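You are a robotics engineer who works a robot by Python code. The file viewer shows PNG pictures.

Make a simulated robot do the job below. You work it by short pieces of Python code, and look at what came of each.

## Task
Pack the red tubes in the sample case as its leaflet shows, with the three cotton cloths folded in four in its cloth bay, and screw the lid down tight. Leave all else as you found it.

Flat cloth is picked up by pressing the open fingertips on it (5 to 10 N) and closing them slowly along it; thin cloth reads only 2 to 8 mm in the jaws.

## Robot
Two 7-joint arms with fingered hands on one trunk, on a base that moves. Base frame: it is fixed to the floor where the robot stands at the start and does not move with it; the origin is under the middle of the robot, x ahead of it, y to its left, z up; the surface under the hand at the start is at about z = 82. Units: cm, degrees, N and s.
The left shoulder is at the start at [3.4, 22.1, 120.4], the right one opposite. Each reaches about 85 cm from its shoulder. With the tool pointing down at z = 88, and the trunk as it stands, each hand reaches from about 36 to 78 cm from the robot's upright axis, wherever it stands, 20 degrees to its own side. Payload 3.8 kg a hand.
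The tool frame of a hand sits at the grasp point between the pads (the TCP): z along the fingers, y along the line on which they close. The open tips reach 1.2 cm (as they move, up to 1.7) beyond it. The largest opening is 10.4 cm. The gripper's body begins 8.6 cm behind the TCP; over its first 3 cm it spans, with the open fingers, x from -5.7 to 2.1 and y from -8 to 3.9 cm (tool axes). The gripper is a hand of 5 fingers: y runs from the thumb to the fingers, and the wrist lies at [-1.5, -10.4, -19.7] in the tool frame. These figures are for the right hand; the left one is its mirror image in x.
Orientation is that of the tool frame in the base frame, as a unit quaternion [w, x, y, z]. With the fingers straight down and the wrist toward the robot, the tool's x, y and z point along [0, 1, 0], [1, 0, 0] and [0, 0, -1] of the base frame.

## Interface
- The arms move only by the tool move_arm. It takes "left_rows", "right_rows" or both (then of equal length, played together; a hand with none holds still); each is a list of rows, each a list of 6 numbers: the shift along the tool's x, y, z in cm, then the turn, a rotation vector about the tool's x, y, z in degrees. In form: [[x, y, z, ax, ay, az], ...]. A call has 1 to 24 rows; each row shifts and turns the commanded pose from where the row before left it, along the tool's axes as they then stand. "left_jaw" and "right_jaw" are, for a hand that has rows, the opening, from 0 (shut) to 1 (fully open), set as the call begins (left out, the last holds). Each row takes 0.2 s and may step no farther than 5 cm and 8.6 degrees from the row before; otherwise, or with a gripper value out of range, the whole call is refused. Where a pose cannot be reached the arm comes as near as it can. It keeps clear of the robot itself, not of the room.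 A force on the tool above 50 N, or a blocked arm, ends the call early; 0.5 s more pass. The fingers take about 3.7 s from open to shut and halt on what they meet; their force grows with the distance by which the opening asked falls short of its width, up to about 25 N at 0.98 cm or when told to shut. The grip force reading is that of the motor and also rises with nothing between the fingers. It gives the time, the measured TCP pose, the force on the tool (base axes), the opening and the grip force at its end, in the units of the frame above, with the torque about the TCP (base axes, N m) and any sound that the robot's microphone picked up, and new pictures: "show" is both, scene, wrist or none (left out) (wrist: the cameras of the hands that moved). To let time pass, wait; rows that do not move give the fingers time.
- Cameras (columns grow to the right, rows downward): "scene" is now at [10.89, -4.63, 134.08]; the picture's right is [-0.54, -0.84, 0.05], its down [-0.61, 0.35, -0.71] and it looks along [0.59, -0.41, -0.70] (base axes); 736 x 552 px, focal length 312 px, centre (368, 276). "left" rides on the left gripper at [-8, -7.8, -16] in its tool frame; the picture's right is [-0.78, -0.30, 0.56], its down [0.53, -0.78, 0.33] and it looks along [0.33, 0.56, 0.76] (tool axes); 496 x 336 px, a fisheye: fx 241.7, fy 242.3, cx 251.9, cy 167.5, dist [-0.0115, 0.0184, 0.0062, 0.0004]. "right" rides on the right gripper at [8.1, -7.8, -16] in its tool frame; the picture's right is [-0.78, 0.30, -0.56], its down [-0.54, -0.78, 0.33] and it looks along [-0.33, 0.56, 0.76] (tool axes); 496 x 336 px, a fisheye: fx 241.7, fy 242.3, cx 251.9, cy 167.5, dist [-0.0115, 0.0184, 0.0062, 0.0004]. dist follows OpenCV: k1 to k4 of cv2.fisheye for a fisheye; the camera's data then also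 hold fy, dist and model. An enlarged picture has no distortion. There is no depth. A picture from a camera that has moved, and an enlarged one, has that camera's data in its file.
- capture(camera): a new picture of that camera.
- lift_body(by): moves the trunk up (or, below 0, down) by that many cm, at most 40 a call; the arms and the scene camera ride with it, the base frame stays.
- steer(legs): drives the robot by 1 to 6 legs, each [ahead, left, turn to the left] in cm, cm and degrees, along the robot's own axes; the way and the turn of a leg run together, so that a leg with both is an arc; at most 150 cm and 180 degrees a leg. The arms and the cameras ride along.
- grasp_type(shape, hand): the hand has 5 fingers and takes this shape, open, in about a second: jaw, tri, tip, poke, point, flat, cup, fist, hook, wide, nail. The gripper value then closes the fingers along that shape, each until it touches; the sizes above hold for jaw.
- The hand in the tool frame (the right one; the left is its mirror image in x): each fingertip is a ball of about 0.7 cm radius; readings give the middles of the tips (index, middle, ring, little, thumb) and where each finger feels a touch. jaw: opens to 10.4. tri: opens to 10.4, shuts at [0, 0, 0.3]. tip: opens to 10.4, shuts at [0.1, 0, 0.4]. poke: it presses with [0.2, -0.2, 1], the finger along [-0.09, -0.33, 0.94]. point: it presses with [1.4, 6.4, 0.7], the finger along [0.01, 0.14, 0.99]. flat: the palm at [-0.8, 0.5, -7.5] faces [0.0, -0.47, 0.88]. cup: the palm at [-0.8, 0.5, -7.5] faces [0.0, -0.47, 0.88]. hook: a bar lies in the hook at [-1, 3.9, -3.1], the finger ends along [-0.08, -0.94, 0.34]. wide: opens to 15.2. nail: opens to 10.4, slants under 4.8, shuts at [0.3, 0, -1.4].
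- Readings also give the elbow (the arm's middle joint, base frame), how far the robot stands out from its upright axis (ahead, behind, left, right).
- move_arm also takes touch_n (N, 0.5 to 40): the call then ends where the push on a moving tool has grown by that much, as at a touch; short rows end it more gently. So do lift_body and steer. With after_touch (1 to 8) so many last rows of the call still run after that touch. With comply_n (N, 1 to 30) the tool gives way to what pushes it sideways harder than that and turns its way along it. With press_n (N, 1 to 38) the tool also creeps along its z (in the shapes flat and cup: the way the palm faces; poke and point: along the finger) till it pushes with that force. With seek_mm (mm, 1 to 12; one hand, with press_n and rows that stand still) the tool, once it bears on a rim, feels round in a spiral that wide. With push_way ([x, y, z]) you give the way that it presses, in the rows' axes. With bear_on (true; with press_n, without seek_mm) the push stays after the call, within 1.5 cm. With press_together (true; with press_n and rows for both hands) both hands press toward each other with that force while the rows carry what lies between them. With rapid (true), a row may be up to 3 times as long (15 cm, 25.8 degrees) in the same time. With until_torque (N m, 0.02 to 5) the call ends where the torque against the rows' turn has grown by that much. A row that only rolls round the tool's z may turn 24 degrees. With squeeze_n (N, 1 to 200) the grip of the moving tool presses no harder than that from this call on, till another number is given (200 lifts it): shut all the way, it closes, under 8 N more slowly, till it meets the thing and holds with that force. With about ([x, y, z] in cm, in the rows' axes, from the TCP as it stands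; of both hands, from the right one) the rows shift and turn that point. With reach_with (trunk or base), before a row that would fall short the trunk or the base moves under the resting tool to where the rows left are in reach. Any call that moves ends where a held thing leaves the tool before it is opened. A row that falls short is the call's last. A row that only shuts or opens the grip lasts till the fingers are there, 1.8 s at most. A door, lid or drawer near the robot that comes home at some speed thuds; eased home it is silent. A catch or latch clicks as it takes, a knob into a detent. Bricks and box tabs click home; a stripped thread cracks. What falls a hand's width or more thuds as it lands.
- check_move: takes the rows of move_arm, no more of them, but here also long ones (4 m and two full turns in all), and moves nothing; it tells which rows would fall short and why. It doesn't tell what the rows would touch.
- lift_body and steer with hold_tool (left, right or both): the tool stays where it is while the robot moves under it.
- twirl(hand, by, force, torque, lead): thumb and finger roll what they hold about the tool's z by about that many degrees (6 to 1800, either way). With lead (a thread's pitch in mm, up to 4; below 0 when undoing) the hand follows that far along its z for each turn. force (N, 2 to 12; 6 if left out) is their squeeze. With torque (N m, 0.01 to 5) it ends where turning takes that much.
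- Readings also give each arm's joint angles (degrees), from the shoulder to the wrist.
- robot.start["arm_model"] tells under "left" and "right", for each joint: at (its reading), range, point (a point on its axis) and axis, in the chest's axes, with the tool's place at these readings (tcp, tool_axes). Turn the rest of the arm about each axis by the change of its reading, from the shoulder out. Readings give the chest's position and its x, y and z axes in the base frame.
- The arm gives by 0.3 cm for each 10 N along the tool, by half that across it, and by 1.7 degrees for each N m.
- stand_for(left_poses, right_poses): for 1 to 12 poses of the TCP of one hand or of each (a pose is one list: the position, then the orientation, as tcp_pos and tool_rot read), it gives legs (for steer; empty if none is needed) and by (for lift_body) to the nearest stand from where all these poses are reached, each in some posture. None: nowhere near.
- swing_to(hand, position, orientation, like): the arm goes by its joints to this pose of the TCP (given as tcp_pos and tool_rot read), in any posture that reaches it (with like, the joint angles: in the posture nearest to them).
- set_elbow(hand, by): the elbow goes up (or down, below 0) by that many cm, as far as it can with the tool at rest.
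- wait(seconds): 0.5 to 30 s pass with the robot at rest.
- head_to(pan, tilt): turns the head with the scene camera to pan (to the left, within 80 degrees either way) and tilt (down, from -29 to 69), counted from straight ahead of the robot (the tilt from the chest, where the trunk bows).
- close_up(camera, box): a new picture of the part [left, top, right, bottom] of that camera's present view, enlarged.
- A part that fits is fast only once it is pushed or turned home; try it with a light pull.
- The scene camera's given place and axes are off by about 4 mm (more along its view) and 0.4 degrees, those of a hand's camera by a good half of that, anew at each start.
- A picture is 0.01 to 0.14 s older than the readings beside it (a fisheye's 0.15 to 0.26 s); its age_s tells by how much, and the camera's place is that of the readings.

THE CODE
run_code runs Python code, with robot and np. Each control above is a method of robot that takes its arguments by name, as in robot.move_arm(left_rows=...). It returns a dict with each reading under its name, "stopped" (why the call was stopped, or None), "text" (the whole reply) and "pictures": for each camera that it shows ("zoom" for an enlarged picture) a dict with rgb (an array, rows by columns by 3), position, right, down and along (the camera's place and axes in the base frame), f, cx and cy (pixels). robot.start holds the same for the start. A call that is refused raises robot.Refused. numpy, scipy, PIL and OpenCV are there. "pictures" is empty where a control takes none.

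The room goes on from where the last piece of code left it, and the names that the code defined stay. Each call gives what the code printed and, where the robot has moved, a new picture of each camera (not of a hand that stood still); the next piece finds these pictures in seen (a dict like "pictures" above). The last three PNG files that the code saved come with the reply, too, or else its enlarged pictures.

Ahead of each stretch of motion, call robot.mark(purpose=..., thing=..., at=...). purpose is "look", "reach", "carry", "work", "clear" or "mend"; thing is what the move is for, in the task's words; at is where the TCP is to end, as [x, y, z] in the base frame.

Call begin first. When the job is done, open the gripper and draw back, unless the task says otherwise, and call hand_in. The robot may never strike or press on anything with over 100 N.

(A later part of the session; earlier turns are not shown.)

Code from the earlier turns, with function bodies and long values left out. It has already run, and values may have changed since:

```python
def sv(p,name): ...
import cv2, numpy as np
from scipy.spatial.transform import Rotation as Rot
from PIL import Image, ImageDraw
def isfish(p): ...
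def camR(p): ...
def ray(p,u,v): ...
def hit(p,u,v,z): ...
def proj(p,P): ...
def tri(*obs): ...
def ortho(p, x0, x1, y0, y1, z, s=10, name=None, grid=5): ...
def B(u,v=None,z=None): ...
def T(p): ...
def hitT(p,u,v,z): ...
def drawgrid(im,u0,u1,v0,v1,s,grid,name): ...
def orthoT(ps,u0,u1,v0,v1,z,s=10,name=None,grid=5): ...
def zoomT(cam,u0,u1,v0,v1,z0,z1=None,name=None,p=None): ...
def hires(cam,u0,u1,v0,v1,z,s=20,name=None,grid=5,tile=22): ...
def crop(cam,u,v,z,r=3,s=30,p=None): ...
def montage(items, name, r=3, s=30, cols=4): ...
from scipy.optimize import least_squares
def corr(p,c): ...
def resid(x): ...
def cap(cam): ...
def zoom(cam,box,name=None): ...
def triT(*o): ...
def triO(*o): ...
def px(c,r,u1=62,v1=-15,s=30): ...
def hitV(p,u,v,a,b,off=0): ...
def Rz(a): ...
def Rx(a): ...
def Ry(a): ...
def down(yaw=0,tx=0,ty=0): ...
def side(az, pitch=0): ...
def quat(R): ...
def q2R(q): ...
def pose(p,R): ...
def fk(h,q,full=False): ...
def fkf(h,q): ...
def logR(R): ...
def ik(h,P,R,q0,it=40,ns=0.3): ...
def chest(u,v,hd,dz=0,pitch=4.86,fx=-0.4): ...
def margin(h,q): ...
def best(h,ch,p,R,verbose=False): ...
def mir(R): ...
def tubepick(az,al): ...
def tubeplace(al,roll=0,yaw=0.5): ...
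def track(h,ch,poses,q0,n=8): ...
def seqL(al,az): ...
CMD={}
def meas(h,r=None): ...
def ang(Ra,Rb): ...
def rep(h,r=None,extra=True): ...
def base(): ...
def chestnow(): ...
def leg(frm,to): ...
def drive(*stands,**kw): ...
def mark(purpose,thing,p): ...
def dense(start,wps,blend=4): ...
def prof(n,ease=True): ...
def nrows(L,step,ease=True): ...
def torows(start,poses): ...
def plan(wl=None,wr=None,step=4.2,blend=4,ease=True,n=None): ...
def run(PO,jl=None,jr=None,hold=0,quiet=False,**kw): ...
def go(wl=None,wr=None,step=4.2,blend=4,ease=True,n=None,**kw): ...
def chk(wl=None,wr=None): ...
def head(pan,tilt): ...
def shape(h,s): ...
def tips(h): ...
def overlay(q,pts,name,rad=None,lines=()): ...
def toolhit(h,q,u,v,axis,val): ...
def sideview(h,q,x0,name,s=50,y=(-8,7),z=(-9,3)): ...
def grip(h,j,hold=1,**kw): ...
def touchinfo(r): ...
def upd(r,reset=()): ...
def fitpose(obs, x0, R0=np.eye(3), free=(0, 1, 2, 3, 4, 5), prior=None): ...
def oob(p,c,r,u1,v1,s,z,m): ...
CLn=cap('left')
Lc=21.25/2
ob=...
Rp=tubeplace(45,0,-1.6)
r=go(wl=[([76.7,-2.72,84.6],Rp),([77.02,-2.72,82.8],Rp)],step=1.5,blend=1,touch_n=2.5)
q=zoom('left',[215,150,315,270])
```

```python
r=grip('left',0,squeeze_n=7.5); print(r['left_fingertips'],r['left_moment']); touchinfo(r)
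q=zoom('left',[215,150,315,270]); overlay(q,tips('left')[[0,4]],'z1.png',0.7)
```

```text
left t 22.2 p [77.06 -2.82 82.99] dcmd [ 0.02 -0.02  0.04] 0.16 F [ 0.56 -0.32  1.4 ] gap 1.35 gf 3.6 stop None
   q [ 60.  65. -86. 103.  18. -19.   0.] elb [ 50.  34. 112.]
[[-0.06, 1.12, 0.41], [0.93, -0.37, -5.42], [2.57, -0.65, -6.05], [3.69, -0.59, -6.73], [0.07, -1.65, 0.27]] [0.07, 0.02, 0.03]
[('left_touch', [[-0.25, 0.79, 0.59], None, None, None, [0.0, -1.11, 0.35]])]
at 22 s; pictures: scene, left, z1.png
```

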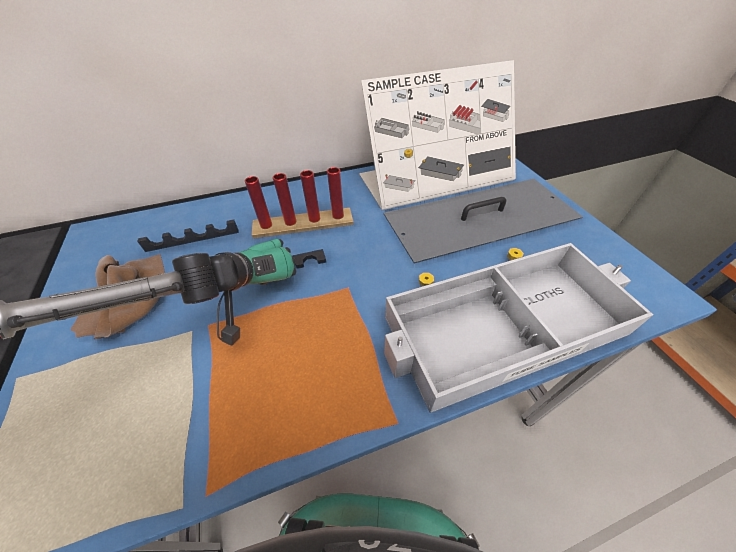

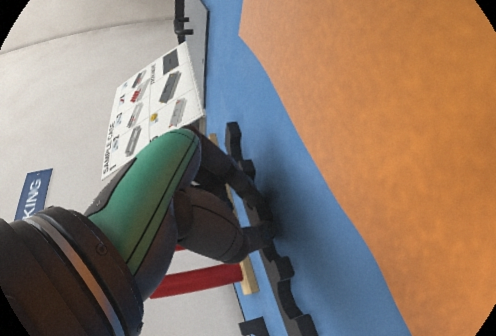

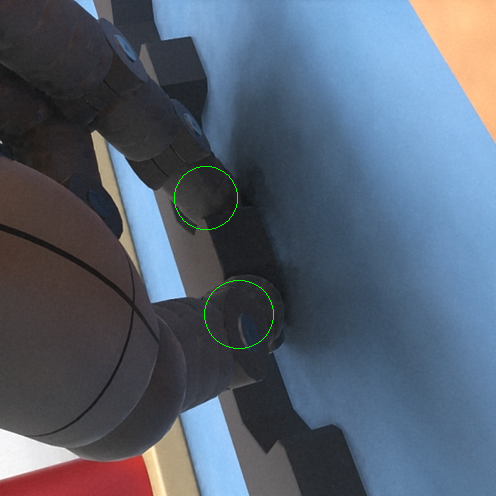

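```python
r=run({'left':[CMD['left']]*3},jl=0,squeeze_n=11); touchinfo(r)
p,R=CMD['left']
r=go(wl=[(p+[0,0,3],R)],step=1.2); print(r['left_fingertips'],r['left_moment']); touchinfo(r)
q=zoom('left',[190,90,350,336]); overlay(q,tips('left')[[0,4]],'z1.png',0.7)
```

```text
left t 23.3 p [77.02 -2.74 82.97] dcmd [-0.02  0.05  0.02] 0.0 F [0.37 0.15 2.  ] gap 1.35 gf 5.2 stop None
   q [ 60.  65. -86. 103.  18. -19.   0.] elb [ 50.  34. 112.]
[('left_touch', [[-0.12, 0.82, 0.6], None, None, None, [-0.01, -1.06, 0.27]])]
left t 24.7 p [77.04 -2.76 85.93] dcmd [ 0.01  0.04 -0.02] 0.16 F [ 0.48 -0.13 -0.6 ] gap 1.3 gf 4.7 stop None
   q [ 65.  68. -88. 107.  24. -21.  -4.] elb [ 50.  35. 114.]
[[-0.13, 1.23, 0.43], [0.84, -0.23, -5.67], [2.44, -0.47, -6.44], [3.74, -0.61, -7.02], [-0.09, -1.6, 0.28]] [0.03, 0.08, -0.04]
[('left_touch', [[-0.08, 0.69, 0.44], None, None, None, [-0.04, -1.04, 0.28]])]
at 25 s; pictures: scene, left, z1.png
```

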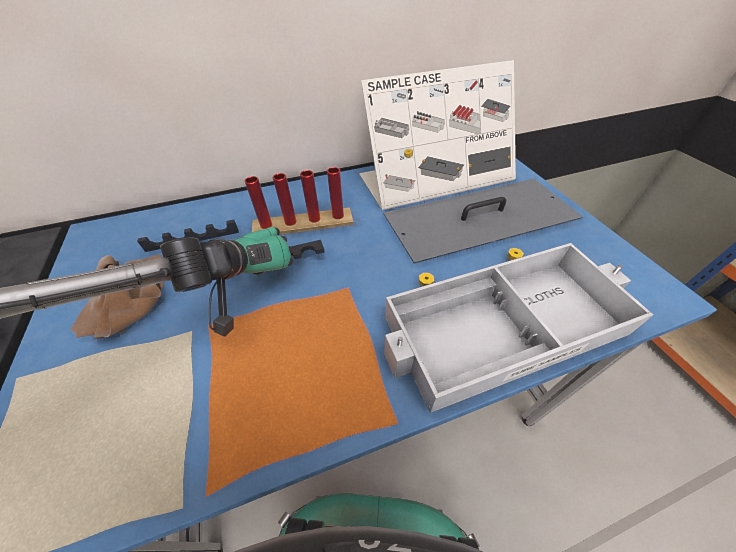

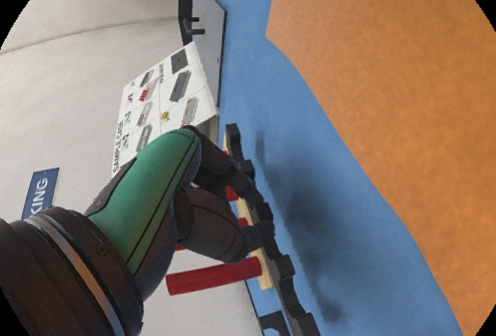

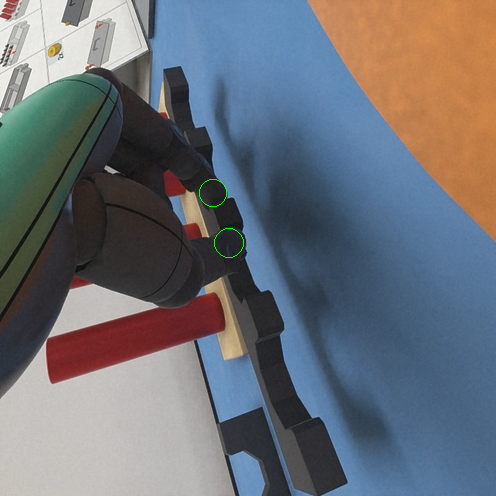

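```python
mark('carry','comb (tube holder)',[45.3,-32.05,85.4])
r=go(wl=[([74,-3.5,93],tubeplace(33,0,-1.3)),([56,-17,98],tubeplace(-12,0,0)),([45.3,-32.05,96],tubeplace(-43,0,0.5)),([45.3,-32.05,92.6],tubeplace(-43,0,0.5))],step=3.8,blend=6)
print(r['left_fingertips'],r['left_moment']); touchinfo(r)
ZS=zoomT('scene',38,52,-46,-18,85,94,name='z1.png')
ZL=zoom('left',[190,70,400,336],'z2.png')
```

```text
left t 28.5 p [ 45.2  -31.99  92.55] dcmd [-0.1   0.06 -0.05] 0.47 F [ 0.3  -0.74 -0.5 ] gap 1.27 gf 5.3 stop None
   q [ 74.  18. -86.  81. 118. -51.  -8.] elb [ 55.  11. 110.]
[[-0.13, 1.23, 0.43], [0.85, -0.13, -5.75], [2.45, -0.46, -6.51], [3.74, -0.61, -7.02], [0.02, -1.69, 0.33]] [0.08, -0.02, -0.09]
[('left_touch', [[-0.1, 0.74, 0.36], None, None, None, [-0.03, -0.99, 0.28]])]
at 28 s; pictures: scene, left, z1.png, z2.png
```

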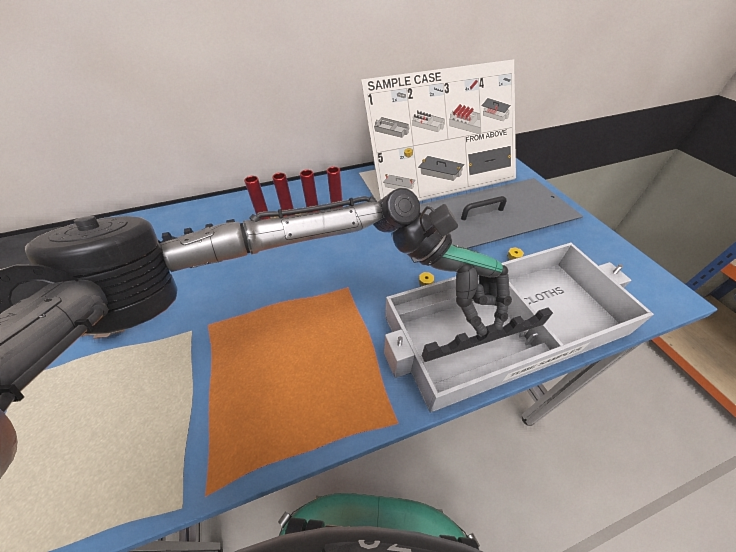

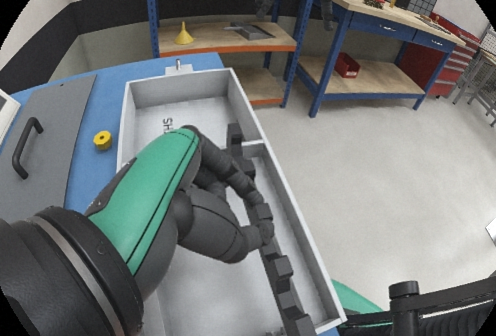

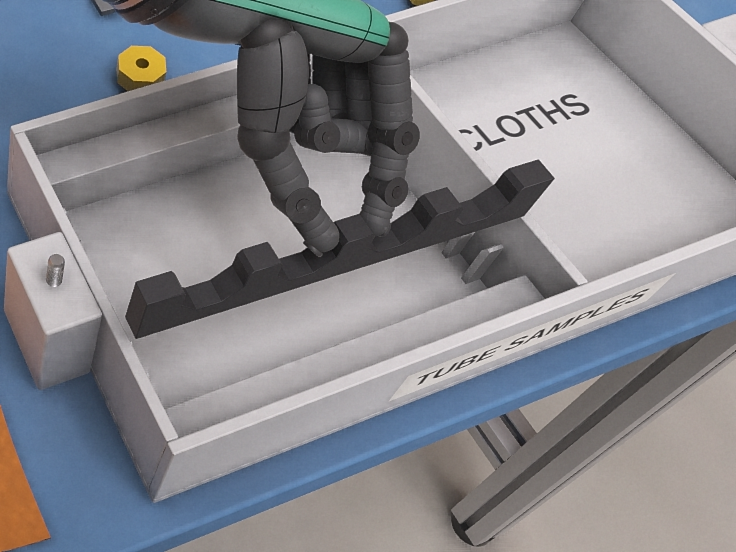

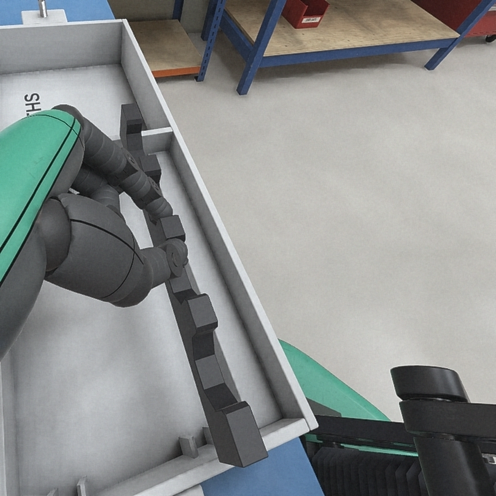

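```python
CASE={'NL':(-9.48,11.4,88.5),'FL':(9.48,11.4,88.5),'NR':(-9.48,-29.5,88.5),'FR':(9.48,-29.5,88.5),'dNl':(-8.88,-10.8,88.5),'dNr':(-8.88,-11.4,88.5),'dFl':(8.88,-10.8,88.5),'dFr':(8.88,-11.4,88.5),'sL':(0,13.0,90.5),'sR':(0,-31.1,90.5)}
def boxedges(x0,x1,y0,y1,z0,z1):
    E=[]
    for z in (z0,z1): E+=[((x0,y0,z),(x1,y0,z)),((x1,y0,z),(x1,y1,z)),((x1,y1,z),(x0,y1,z)),((x0,y1,z),(x0,y0,z))]
    E+=[((x,y,z0),(x,y,z1)) for x in (x0,x1) for y in (y0,y1)]
    return E
def rect(x0,x1,y0,y1,z): return [((x0,y0,z),(x1,y0,z)),((x1,y0,z),(x1,y1,z)),((x1,y1,z),(x0,y1,z)),((x0,y1,z),(x0,y0,z))]
def spots(cam,pts,name,half=None,ps=None,n=248,rcm=1.6,cols=5):
    # small enlarged views round predicted points (table axes); returns zoom dicts
    p=cap(cam); out={}; M=Image.new('RGB',(cols*(n+4),((len(pts)+cols-1)//cols)*(n+4)),(255,255,255))
    for i,(k,P) in enumerate(pts.items()):
        c=proj(p,B(P)); dist=np.linalg.norm(B(P)-p['position']); hh=max(16,rcm*p['f']/dist*1.6); h,w=p['rgb'].shape[:2]
        box=[np.clip(c[0]-hh,0,w-2*hh),np.clip(c[1]-hh,0,h-2*hh)]; box+=[box[0]+2*hh,box[1]+2*hh]
        q=zoom(cam,box)
        # virtual camera looking straight at the point
        d=B(P)-q['position']; d/=np.linalg.norm(d); rt=np.cross(p['down'],d); rt/=np.linalg.norm(rt); dn=np.cross(d,rt)
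        V=dict(position=q['position'],right=rt,down=dn,along=d,f=n/2/rcm*dist,cx=n/2,cy=n/2)
        g=(np.arange(n)+.5-n/2)/V['f']; D=d+g[None,:,None]*rt+g[:,None,None]*dn
        uv=proj(q,q['position']+D*10).astype(np.float32)-.5
        im=cv2.remap(q['rgb'],uv[...,0],uv[...,1],cv2.INTER_CUBIC)
        lo,hi=np.percentile(im,1),np.percentile(im,99.5); im=(np.clip((im-lo)/(hi-lo+1),0,1)**0.6*255).astype(np.uint8)
        V['rgb']=im; V['off']=((i%cols)*(n+4),(i//cols)*(n+4)); out[k]=V
        I=Image.fromarray(im); dr=ImageDraw.Draw(I); dr.text((3,2),k,fill=(255,0,255))
        for a,b in [((n/2-12,n/2),(n/2-4,n/2)),((n/2+4,n/2),(n/2+12,n/2)),((n/2,n/2-12),(n/2,n/2-4)),((n/2,n/2+4),(n/2,n/2+12))]: dr.line([a,b],fill=(0,255,0))
        M.paste(I,V['off'])
    M.save(name); return out
def sp(V,x,y): return (V,x-V['off'][0],y-V['off'][1])
cpos=np.array([48.72,-31.85,0]); cR=Rz(0.5)
def cw(m): return cpos+cR@np.array(m,float)
p,R=meas('left'); cb=p+np.array([-.55,.2,-.26-2.72])
COMB={'tLn':(-.6,Lc,3.35),'tLf':(.6,Lc,3.35),'bLn':(-.6,Lc,0),'tRn':(-.6,-Lc,3.35),'tRf':(.6,-Lc,3.35),'bRn':(-.6,-Lc,0),'bLf':(.6,Lc,0),'bRf':(.6,-Lc,0)}
pts={k:cw(v) for k,v in CASE.items() if k in('NL','FL','NR','FR','dNl','sL','sR')}
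pts.update({'cL':cb+[0,Lc,1.7],'cR':cb+[0,-Lc,1.7]})
VS=spots('scene',pts,'m1.png',rcm=2.4,n=300,cols=4); VL=spots('left',pts,'m2.png',rcm=2.4,n=300,cols=4)
```

```text
at 28 s; pictures: m1.png, m2.png
```

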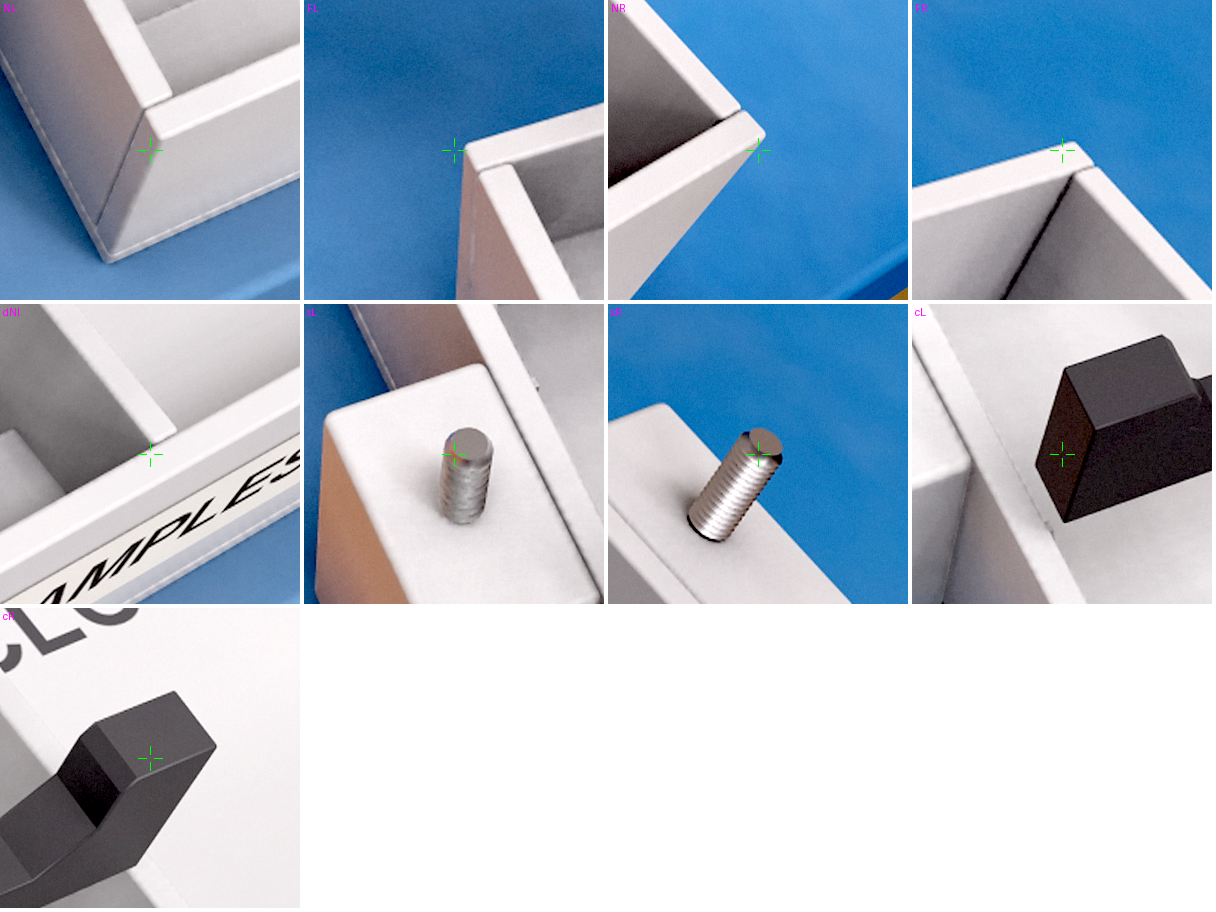

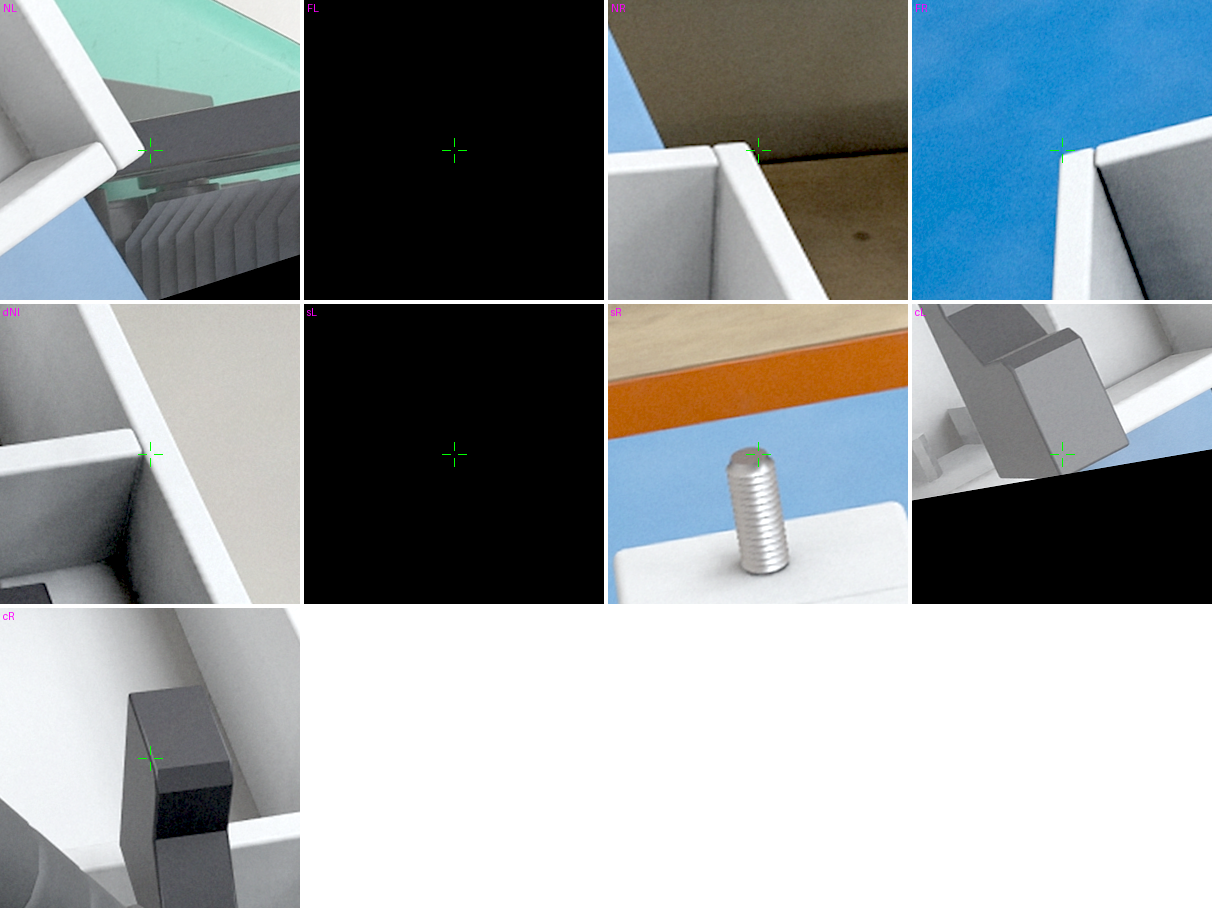

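```python
CM={k:np.array(v)-[0,0,88.5] for k,v in CASE.items()}
def fitcase(V,picks,prior=(0.02,0.02,0.02,0.1,0.1,0.02)):
    x,R,e=fitpose([(*sp(V[k],*xy),CM[k]) for k,xy in picks.items()],[*cpos[:2],88.5],cR,prior=prior); print('case',x,round(e,3)); return x[:3],R
def incase(V,cp):
    # the camera re-expressed as if the case stood at its nominal place
    p,R=cp; D=cR@R.T; q=dict(V); q['position']=B(D@(T(V['position'])-p)+[*cpos[:2],88.5])
    for k in('right','down','along'): q[k]=B(D@T(V[k]))
    return q
cs=fitcase(VS,{'NL':(160,140),'FL':(466,146),'NR':(767,134),'FR':(1074,140),'dNl':(158,440),'sL':(468,443),'sR':(763,443)})
cl=fitcase(VL,{'NL':(146,152),'NR':(749,142),'FR':(1063,152),'dNl':(143,453),'sR':(750,456)})
def combobs(V,cp,picks): return [(*sp(incase(V['c'+k[1]],cp),*xy),COMB[k]) for k,xy in picks.items()]
oS=combobs(VS,cs,{'tLf':(1066,368),'tLn':(1095,428),'bLn':(1065,522),'bLf':(1035,466),'tRf':(175,690),'tRn':(217,747),'bRn':(136,865)})
oL=combobs(VL,cl,{'tLn':(1129,444),'tLf':(1061,476),'bLf':(1000,477),'tRf':(129,694),'tRn':(205,685),'bRf':(119,845)})
for o in (oS,oL,oS+oL): print(fitpose(o,cb)[::2])
```

```text
case [ 48.84 -32.13  88.45  -0.24   0.2   -0.02] 0.048
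case [ 48.83 -31.89  88.46  -0.07   0.48  -0.03] 0.07
(array([ 44.49, -31.6 ,  89.42,   1.06,  -0.79,  -0.89]), np.float64(0.04175307585941468))
(array([ 44.51, -31.66,  89.55,   0.83,  -0.45,  -0.7 ]), np.float64(0.02617932192231276))
(array([ 44.5 , -31.63,  89.47,   0.86,  -0.84,  -0.8 ]), np.float64(0.09181998818839077))
at 28 s; pictures: none, as the robot has not moved
```

```python
def corrected(h,xobj,Robj,ptar,Rtar):
    # commanded tool pose that takes the held thing from (xobj,Robj) to (ptar,Rtar)
    p,R=CMD[h]; D=Rtar@Robj.T
    return np.array(ptar)+D@(p-np.array(xobj)), D@R
x,Rcb,e=fitpose(oS+oL,cb); tgt=cw((-4.0,0,0))
P1=corrected('left',x[:3],Rcb,[*tgt[:2],89.2],cR); P2=(P1[0]-[0,0,2.6],P1[1])
r=go(wl=[P1,P2],step=0.8,blend=0.3,touch_n=2); print(r['left_moment']); touchinfo(r)
ZS=zoomT('scene',38,52,-46,-18,83,92,name='z1.png')
cb=np.array([*tgt[:2],86.6]); pts.update({'cL':cb+[0,Lc,1.7],'cR':cb+[0,-Lc,1.7]})
VL=spots('left',{k:pts[k] for k in ('cL','cR')},'m2.png',rcm=3.4,n=400,cols=2)
```

```text
left t 30.3 p [ 45.49 -32.18  89.7 ] dcmd [-0.08  0.06 -0.03] 0.4 F [ 0.74 -0.24  0.3 ] gap 1.3 gf 5.3 stop None
   q [ 70.  18. -85.  78. 118. -50. -11.] elb [ 55.  11. 108.]
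[0.1, -0.07, -0.12]
[('left_touch', [[-0.12, 0.67, 0.35], None, None, None, [-0.07, -0.97, 0.31]])]
at 30 s; pictures: scene, left, z1.png, m2.png
```

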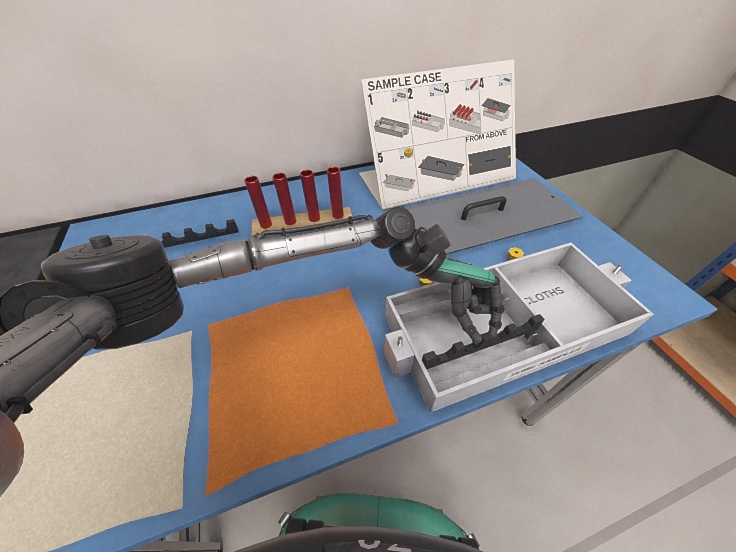

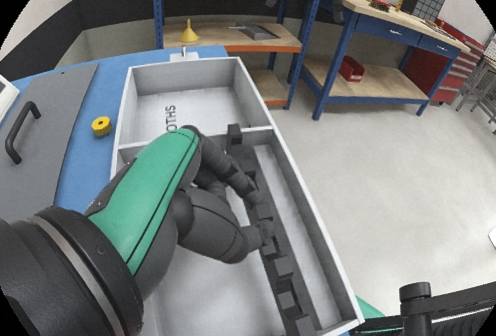

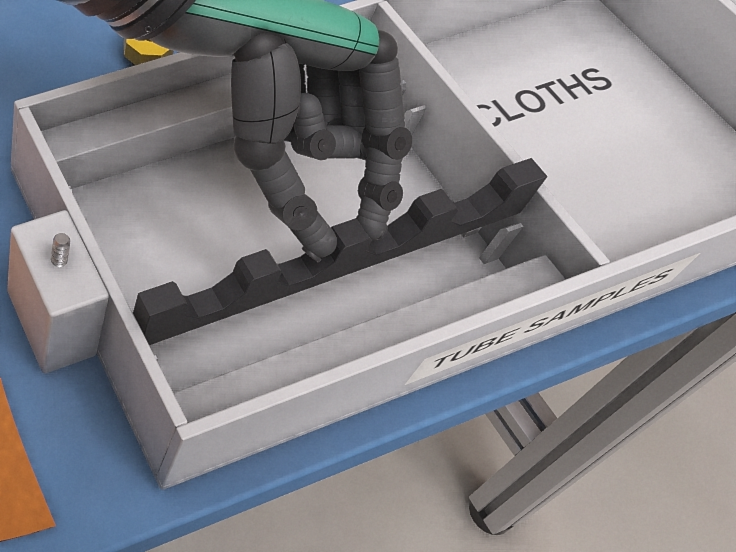

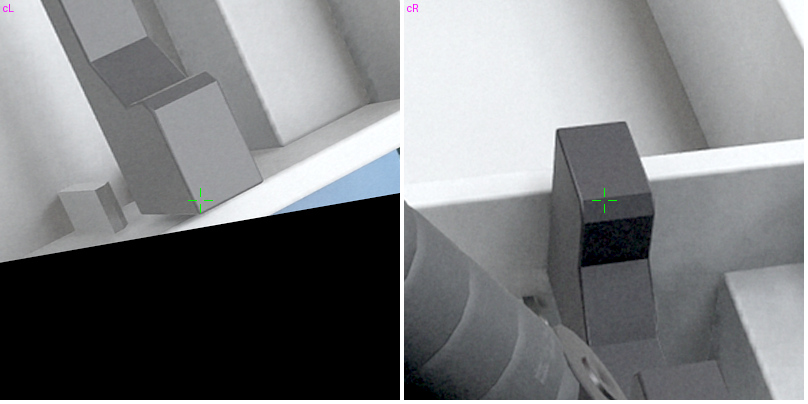

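```python
p,R=CMD['left']
r=go(wl=[(p+[0.05,0,-4.45],R)],step=0.8,touch_n=3); print(r['left_moment']); touchinfo(r)
ZS=zoomT('scene',38,58,-46,-18,83,92,name='z1.png')
cb=np.array([*tgt[:2],82.4]); pts.update({'cL':cb+[0,Lc,1.7],'cR':cb+[0,-Lc,1.7]})
VL=spots('left',{k:pts[k] for k in ('cL','cR')},'m2.png',rcm=3.4,n=400,cols=2)
```

```text
TEXT: ["left joints allow a turn about the tool's z of: [50.0, -130.0]", "stopped in row 8 (left hand): the force on the tool changed by as much as was asked; the commanded pose now lies on the row's line, as far along as the tool got"]
left t 32.9 p [ 45.5  -32.15  85.74] dcmd [0. 0. 0.] 0.0 F [ 0.97 -0.8   1.1 ] gap 1.15 gf 7.2 stop stopped in row 8 (left hand): the force on the tool changed by as much as was asked; the commanded pose now lies on the row's line, as far along as the tool got
   q [ 66.  16. -86.  73. 118. -49. -16.] elb [ 53.  10. 107.]
[0.12, 0.01, -0.15]
[('left_touch', [[-0.17, 0.74, 0.39], None, None, None, [-0.15, -1.04, 0.26]])]
at 33 s; pictures: scene, left, z1.png, m2.png
```

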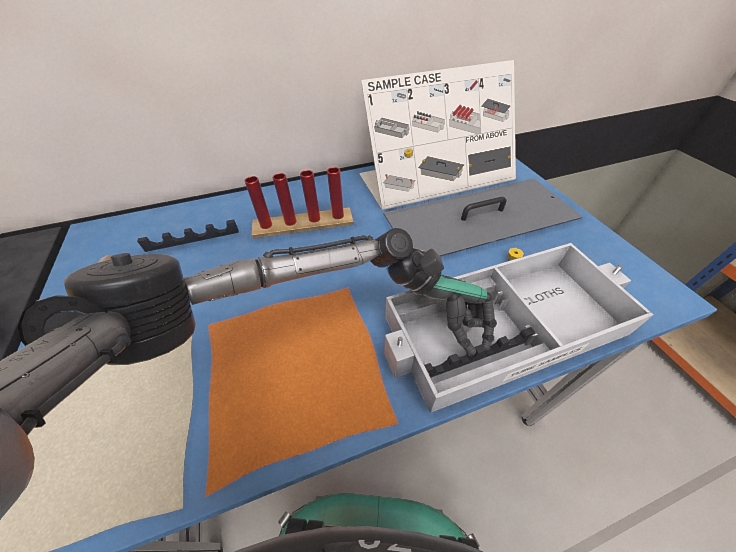

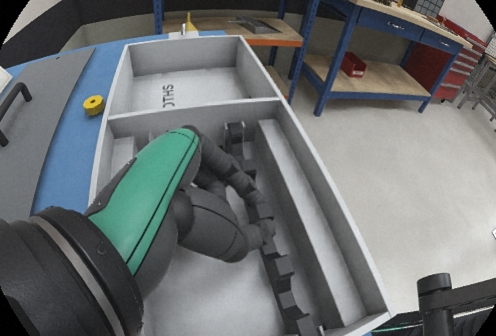

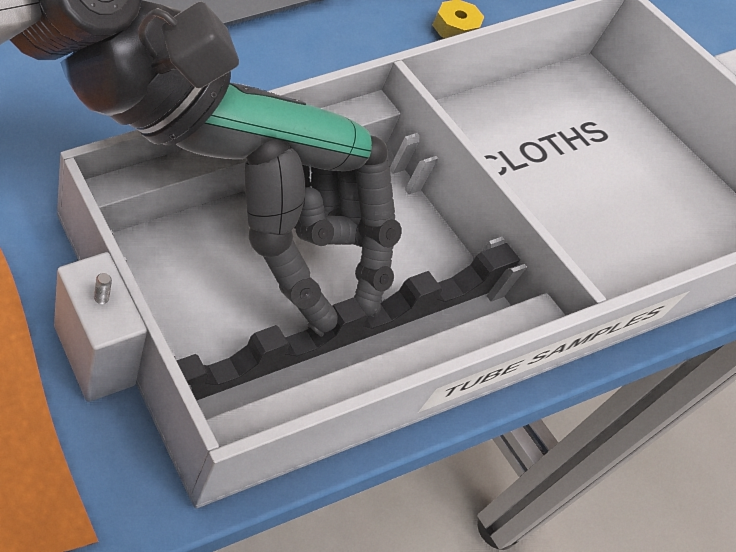

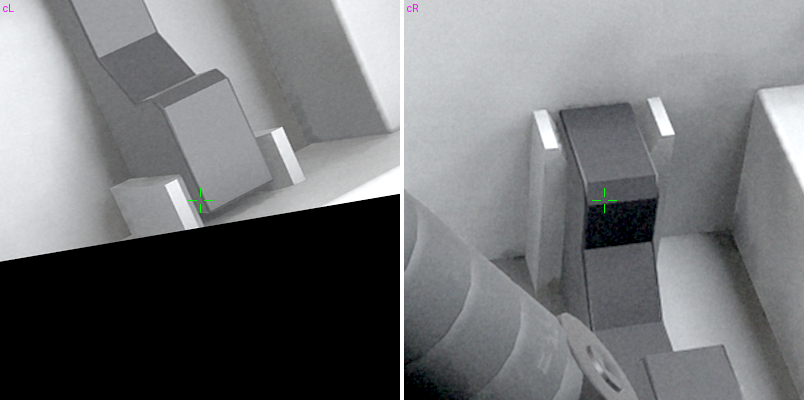

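```python
VS=spots('scene',{'cR':cb+[0,-Lc,3.3],'cL':cb+[0,Lc-1,3.3]},'m1.png',rcm=2.2,n=400,cols=2)
print(triT(sp(VL['cR'],560,110),(ZS,508,242)),triT(sp(VL['cR'],629,103),(ZS,520,260)),triT(sp(VL['cR'],661,97),(ZS,528,267)))
```

```text
(array([ 45.54, -42.87,  85.95]), array([0.03, 0.03])) (array([ 44.38, -42.8 ,  85.96]), array([0.03, 0.03])) (array([ 43.83, -42.86,  86.01]), array([0., 0.]))
at 33 s; pictures: m1.png
```

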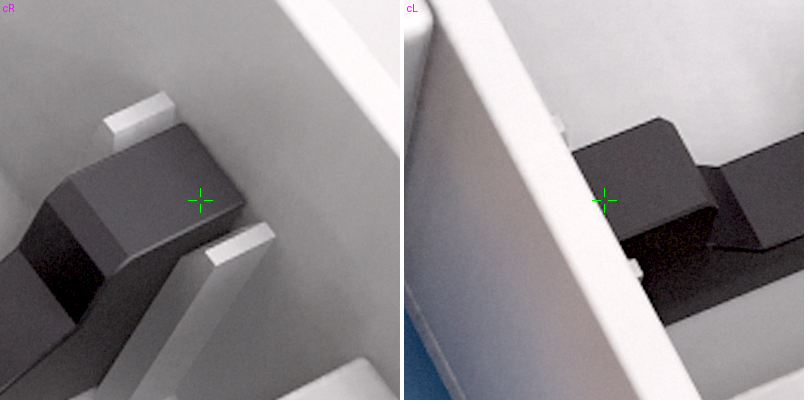

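```python
p,R=CMD['left']
mark('work','comb (tube holder)',p+[0,0,-.3])
r=go(wl=[(p+[0,0,-0.4],R)],step=0.2,ease=False,touch_n=4)
mark('clear','comb (tube holder)',p+[1,0,8])
r=grip('left',0.27)
p,R=CMD['left']; R2=tubeplace(25,0,-0.5)
sq=[(p+[0.5,0,5],R),([52,-25,99],tubeplace(-25,0,0)),([80,8,97],tubeplace(18,0,0)),([92.3,15.4,89],R2)]
chk(wl=sq+[([93.7,15.4,85],R2)])
mark('reach','second comb (tube holder)',[93.7,15.4,85])
r=go(wl=sq,jl=0.32,blend=6)
hires('left',89,99,3,28,85.2,s=40,name='o2.png',grid=1,tile=7)
q=zoom('left',[190,100,330,270]); overlay(q,tips('left')[[0,4]],'z1.png',0.7)
ZS=zoomT('scene',38,58,-46,-18,83,92,name='z2.png')
```

```text
TEXT: ["left joints allow a turn about the tool's z of: [50.0, -130.0]", "stopped in row 3 (left hand): the force on the tool changed by as much as was asked; the commanded pose now lies on the row's line, as far along as the tool got"]
left t 34.2 p [ 45.48 -32.2   85.72] dcmd [0. 0. 0.] 0.0 F [ 0.22 -0.56  3.  ] gap 1.12 gf 10.1 stop stopped in row 3 (left hand): the force on the tool changed by as much as was asked; the commanded pose now lies on the row's line, as far along as the tool got
   q [ 66.  16. -86.  73. 118. -49. -16.] elb [ 53.  10. 106.]
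left t 35.7 p [ 45.44 -32.12  85.64] dcmd [-0.04  0.08 -0.08] 0.14 F [ 0.67 -0.59  0.2 ] gap 2.8 gf 0.0 stop None
   q [ 66.  16. -86.  73. 118. -49. -16.] elb [ 53.  10. 107.]
every row is in reach
left fingertips at the last pose, as now bent (base frame): [[92.1, -22.4, 84.7], [91.7, -19.5, 89.9], [92.8, -19.8, 91.3], [93.7, -19.9, 92.3], [93.7, -18.4, 84.8]]
left t 40.4 p [92.21 15.5  89.01] dcmd [-0.09  0.1   0.01] 0.28 F [ 0.17 -0.69  0.6 ] gap 3.35 gf 0.1 stop None
   q [  73.   57.  -75.   46.  124.  -55. -104.] elb [ 53.  30. 114.]
at 40 s; pictures: scene, left, o2.png, z1.png, z2.png
```

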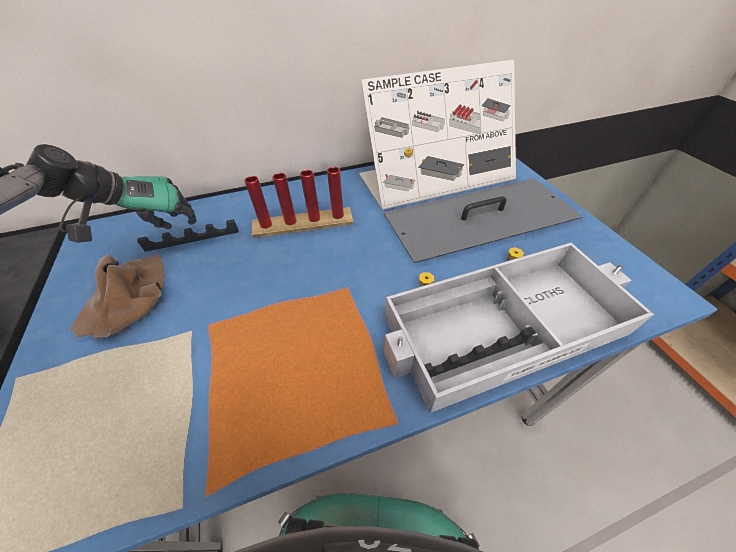

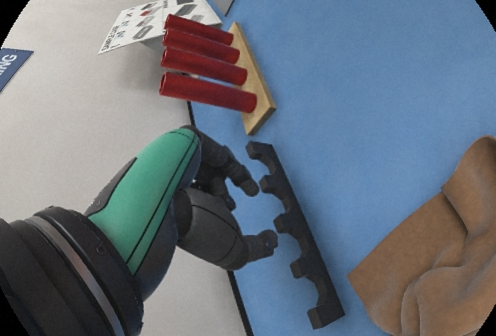

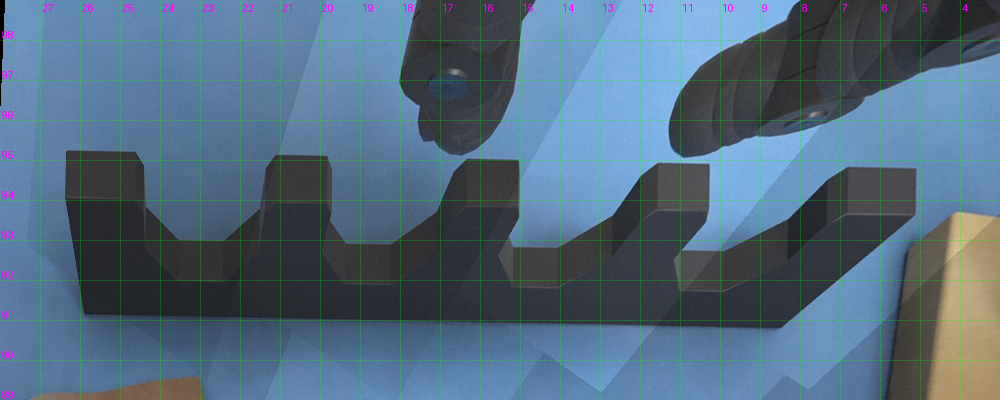

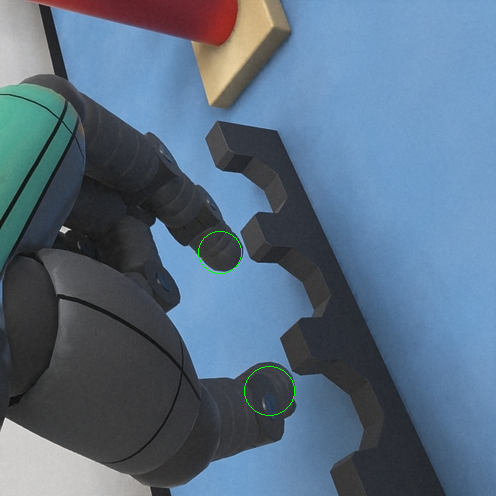

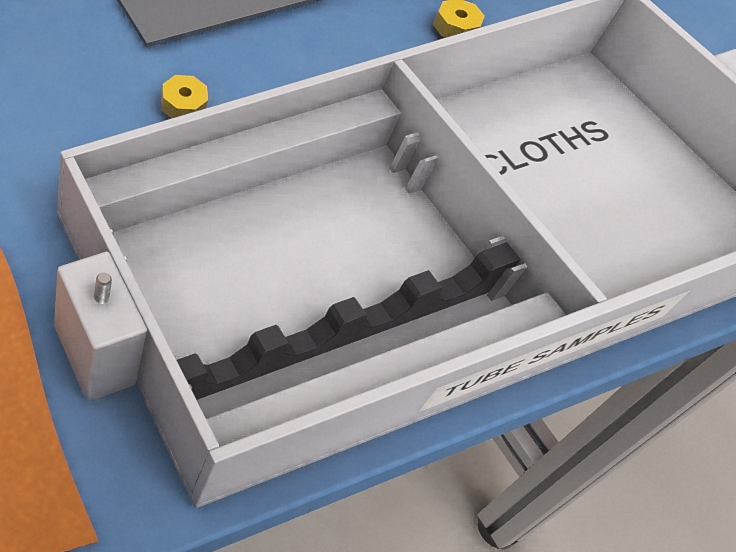

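```python
CLn=cap('left')
ob=[oob(CLn,c,r_,99,28,40,85.2,COMB[k]) for c,r_,k in [(66,151,'tLf'),(66,199,'tLn'),(85,314,'bLn'),(916,168,'tRf'),(916,215,'tRn'),(781,328,'bRn')]]
x,Rc2,e=fitpose(ob,[94.4,15.7,82],free=(0,1,2,5)); print(x,e); print(fitpose(ob,[94.4,15.7,82])[::2])
R2=tubeplace(25,0,x[5]); tipc=x[:3]+[0,0,2.72]; P=tipc-R2@np.array([-0.04,-0.05,0.37])
print(P)
r=go(wl=[(P+[0,0,2.2],R2),(P,R2)],step=1.3,blend=1,touch_n=2); touchinfo(r); print(tips('left')[[0,4]])
q=zoom('left',[215,150,315,270]); overlay(q,tips('left')[[0,4]],'z1.png',0.7)
```

```text
[94.43 15.73 81.85  0.    0.   -1.13] 0.014882671125681313
(array([94.44, 15.73, 81.85, -0.02, -0.35, -1.14]), np.float64(0.009481413098770375))
[94.31 15.68 84.92]
left t 43.0 p [94.11 15.68 85.  ] dcmd [-0.2   0.    0.08] 0.15 F [ 0.02 -0.32  0.  ] gap 3.35 gf 0.1 stop None
   q [  74.   39.  -76.   12.  132.  -62. -122.] elb [ 56.  21. 112.]
[]
[[94.22 13.38 84.64]
 [94.22 18.2  84.69]]
at 43 s; pictures: scene, left, z1.png
```

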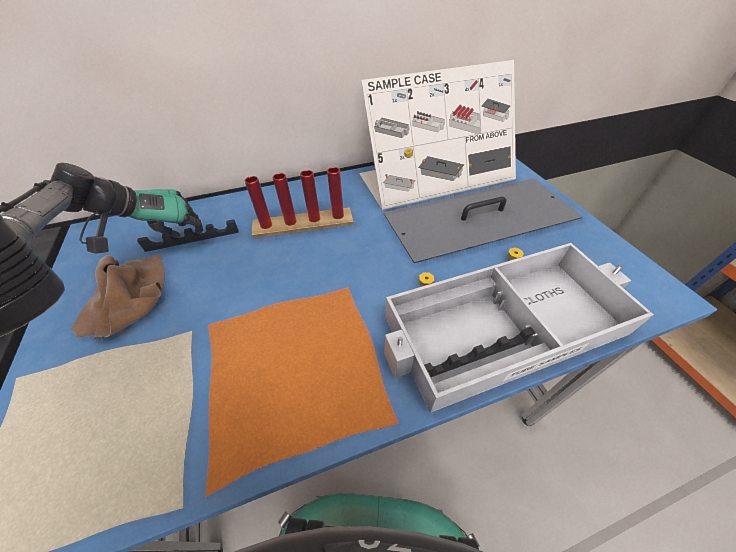

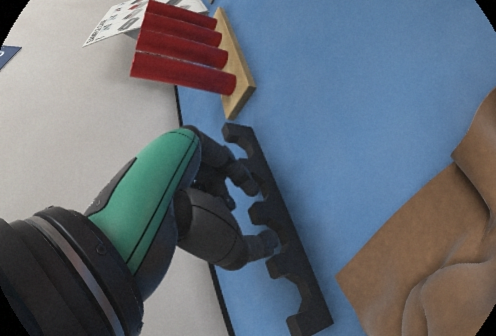

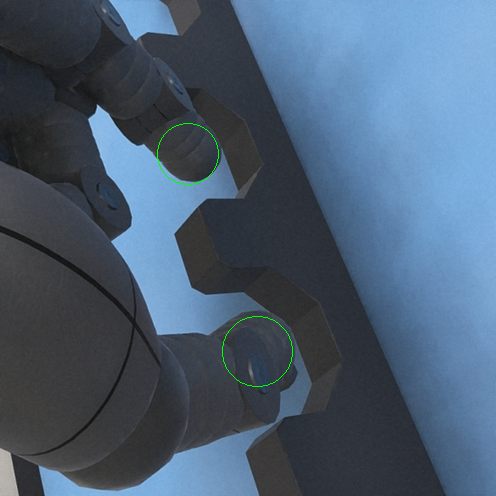

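```python
ob=[(q,175,233,(0.6,-.65,3.35)),(q,192,288,(0.6,.65,3.35)),(q,201,206,(-0.6,-.65,3.35)),(q,218,262,(-0.6,.65,3.35)),(q,342,362,(-.6,3.0,1.15)),(q,262,166,(-.6,-1.75,1.15))]
print(fitpose(ob,x,free=(0,1))[::2])
```

```text
(array([94.37, 15.72, 81.85,  0.  ,  0.  , -1.13]), np.float64(0.04205369406096793))
at 43 s; pictures: none, as the robot has not moved
```

```python
p,R=CMD['left']
r=run({'left':[(p+[0.12,0,-0.05],R)]},jl=0,squeeze_n=11,hold=6); touchinfo(r); print(r['left_fingertips'])
if 0.9<r['left_finger_gap']<1.8:
    pm,Rm=meas('left'); offc=Rm.T@(np.array([94.37,15.72,81.85])-pm); Rrel=Rm.T@Rc2
    Rt=cR@Rrel.T; tgt=cw((4.0,0,0)); Ph=np.array([*tgt[:2],89.5])-Rt@offc; print(Ph)
    mark('carry','second comb (tube holder)',Ph-[0,0,7.1])
    p,R=CMD['left']
    r=go(wl=[(p+[-1.0,0,4],R),([80,10,95],R),([60,-20,97],Rt),(Ph+[0,0,3],Rt),(Ph,Rt)],step=3.8,blend=6); touchinfo(r)
    cb=np.array([*tgt[:2],89.5]); pts.update({'cL':cb+[0,Lc,1.7],'cR':cb+[0,-Lc,1.7],'dFl':cw(CASE['dFl'])})
    VS=spots('scene',pts,'m1.png',rcm=2.4,n=300,cols=4); VL=spots('left',pts,'m2.png',rcm=2.4,n=300,cols=4)
```

```text
left t 43.7 p [94.1  15.67 85.  ] dcmd [-0.32 -0.01  0.13] 0.15 F [ 0.13 -0.59  0.  ] gap 2.05 gf 0.0 stop None
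   q [  74.   39.  -76.   12.  132.  -62. -122.] elb [ 56.  21. 112.]
[]
[[-0.01, 1.7, 0.42], [0.84, -0.41, -4.77], [2.51, -0.74, -5.41], [3.76, -0.86, -6.18], [-0.01, -1.74, 0.31]]
at 44 s; pictures: scene, left
```

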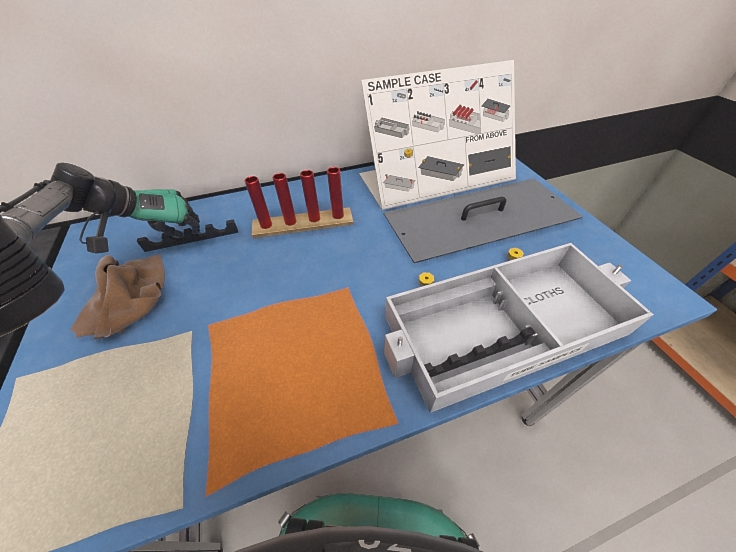

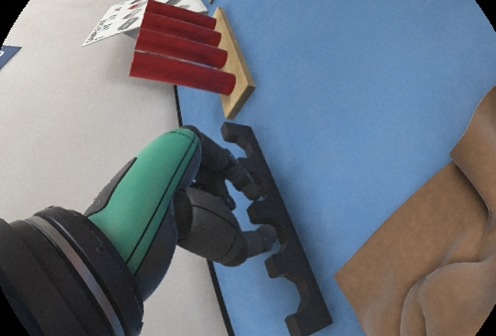

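```python
print([l for l in r['text'].split('\n') if not l.startswith(('left_','right_','chest','trunk','robot','stands','head','time'))])
r=upd(robot.wait(seconds=0.8)); rep('left'); touchinfo(r); print(r['left_fingertips'])
```

```text
['left hand out of reach, approached as far as the arm can: row 1 (row 1: the arm is stretched; short by 0.4 cm and 0.0 degrees)', "left joints allow a turn about the tool's z of: [0.0, 0.0]"]
left t 44.6 p [94.09 15.69 84.99] dcmd [-0.33  0.01  0.12] 0.15 F [ 0.35 -0.07  0.1 ] gap 1.23 gf 11.0 stop None
   q [  74.   39.  -76.   12.  132.  -62. -122.] elb [ 56.  21. 112.]
[('left_touch', [[-0.16, 0.7, 0.47], None, None, None, [0.05, -0.99, 0.33]])]
[[-0.09, 1.07, 0.38], [0.78, -0.35, -5.18], [2.36, -0.69, -5.95], [3.63, -0.83, -6.53], [0.03, -1.52, 0.26]]
at 45 s; pictures: scene, left
```

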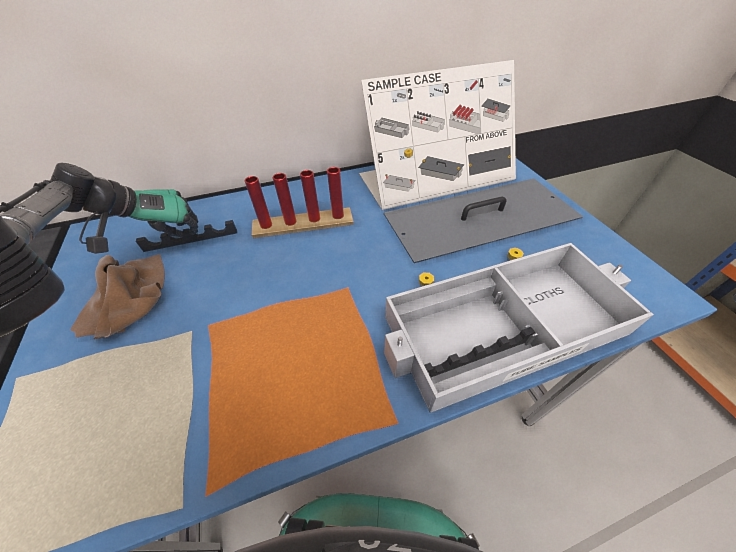

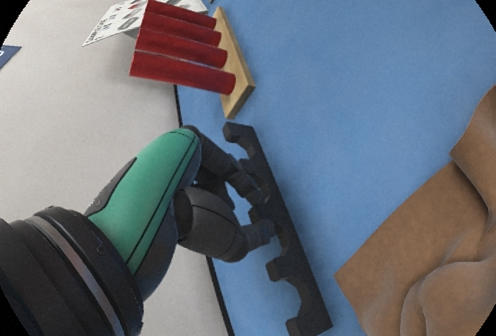

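```python
CMD['left']=(meas('left')[0],CMD['left'][1])
pm,Rm=meas('left'); offc=Rm.T@(np.array([94.35,15.85,81.85])-pm); Rrel=Rm.T@Rc2
Rt=cR@Rrel.T; tgt=cw((4.0,0,0)); Ph=np.array([*tgt[:2],89.5])-Rt@offc; print(Ph)
mark('carry','second comb (tube holder)',Ph-[0,0,7.1])
p,R=CMD['left']
r=go(wl=[(p+[-1.0,0,4],R),([80,10,95],R),([60,-20,97],Rt),(Ph+[0,0,3],Rt),(Ph,Rt)],step=3.8,blend=6); touchinfo(r)
cb=np.array([*tgt[:2],89.5]); pts.update({'cL':cb+[0,Lc,1.7],'cR':cb+[0,-Lc,1.7],'dFl':cw(CASE['dFl'])})
VS=spots('scene',pts,'m1.png',rcm=2.4,n=300,cols=4); VL=spots('left',pts,'m2.png',rcm=2.4,n=300,cols=4)
```

```text
[ 52.47 -31.99  92.64]
left t 49.6 p [ 52.41 -31.96  92.63] dcmd [-0.06  0.02 -0.01] 0.14 F [ 0.37 -0.39 -0.5 ] gap 1.15 gf 10.6 stop None
   q [ 78.  17. -90. 106.  36. -65.  24.] elb [ 56.  10. 112.]
[('left_touch', [[-0.1, 0.66, 0.45], None, None, None, [-0.25, -1.04, 0.26]])]
at 50 s; pictures: scene, left, m1.png, m2.png
```

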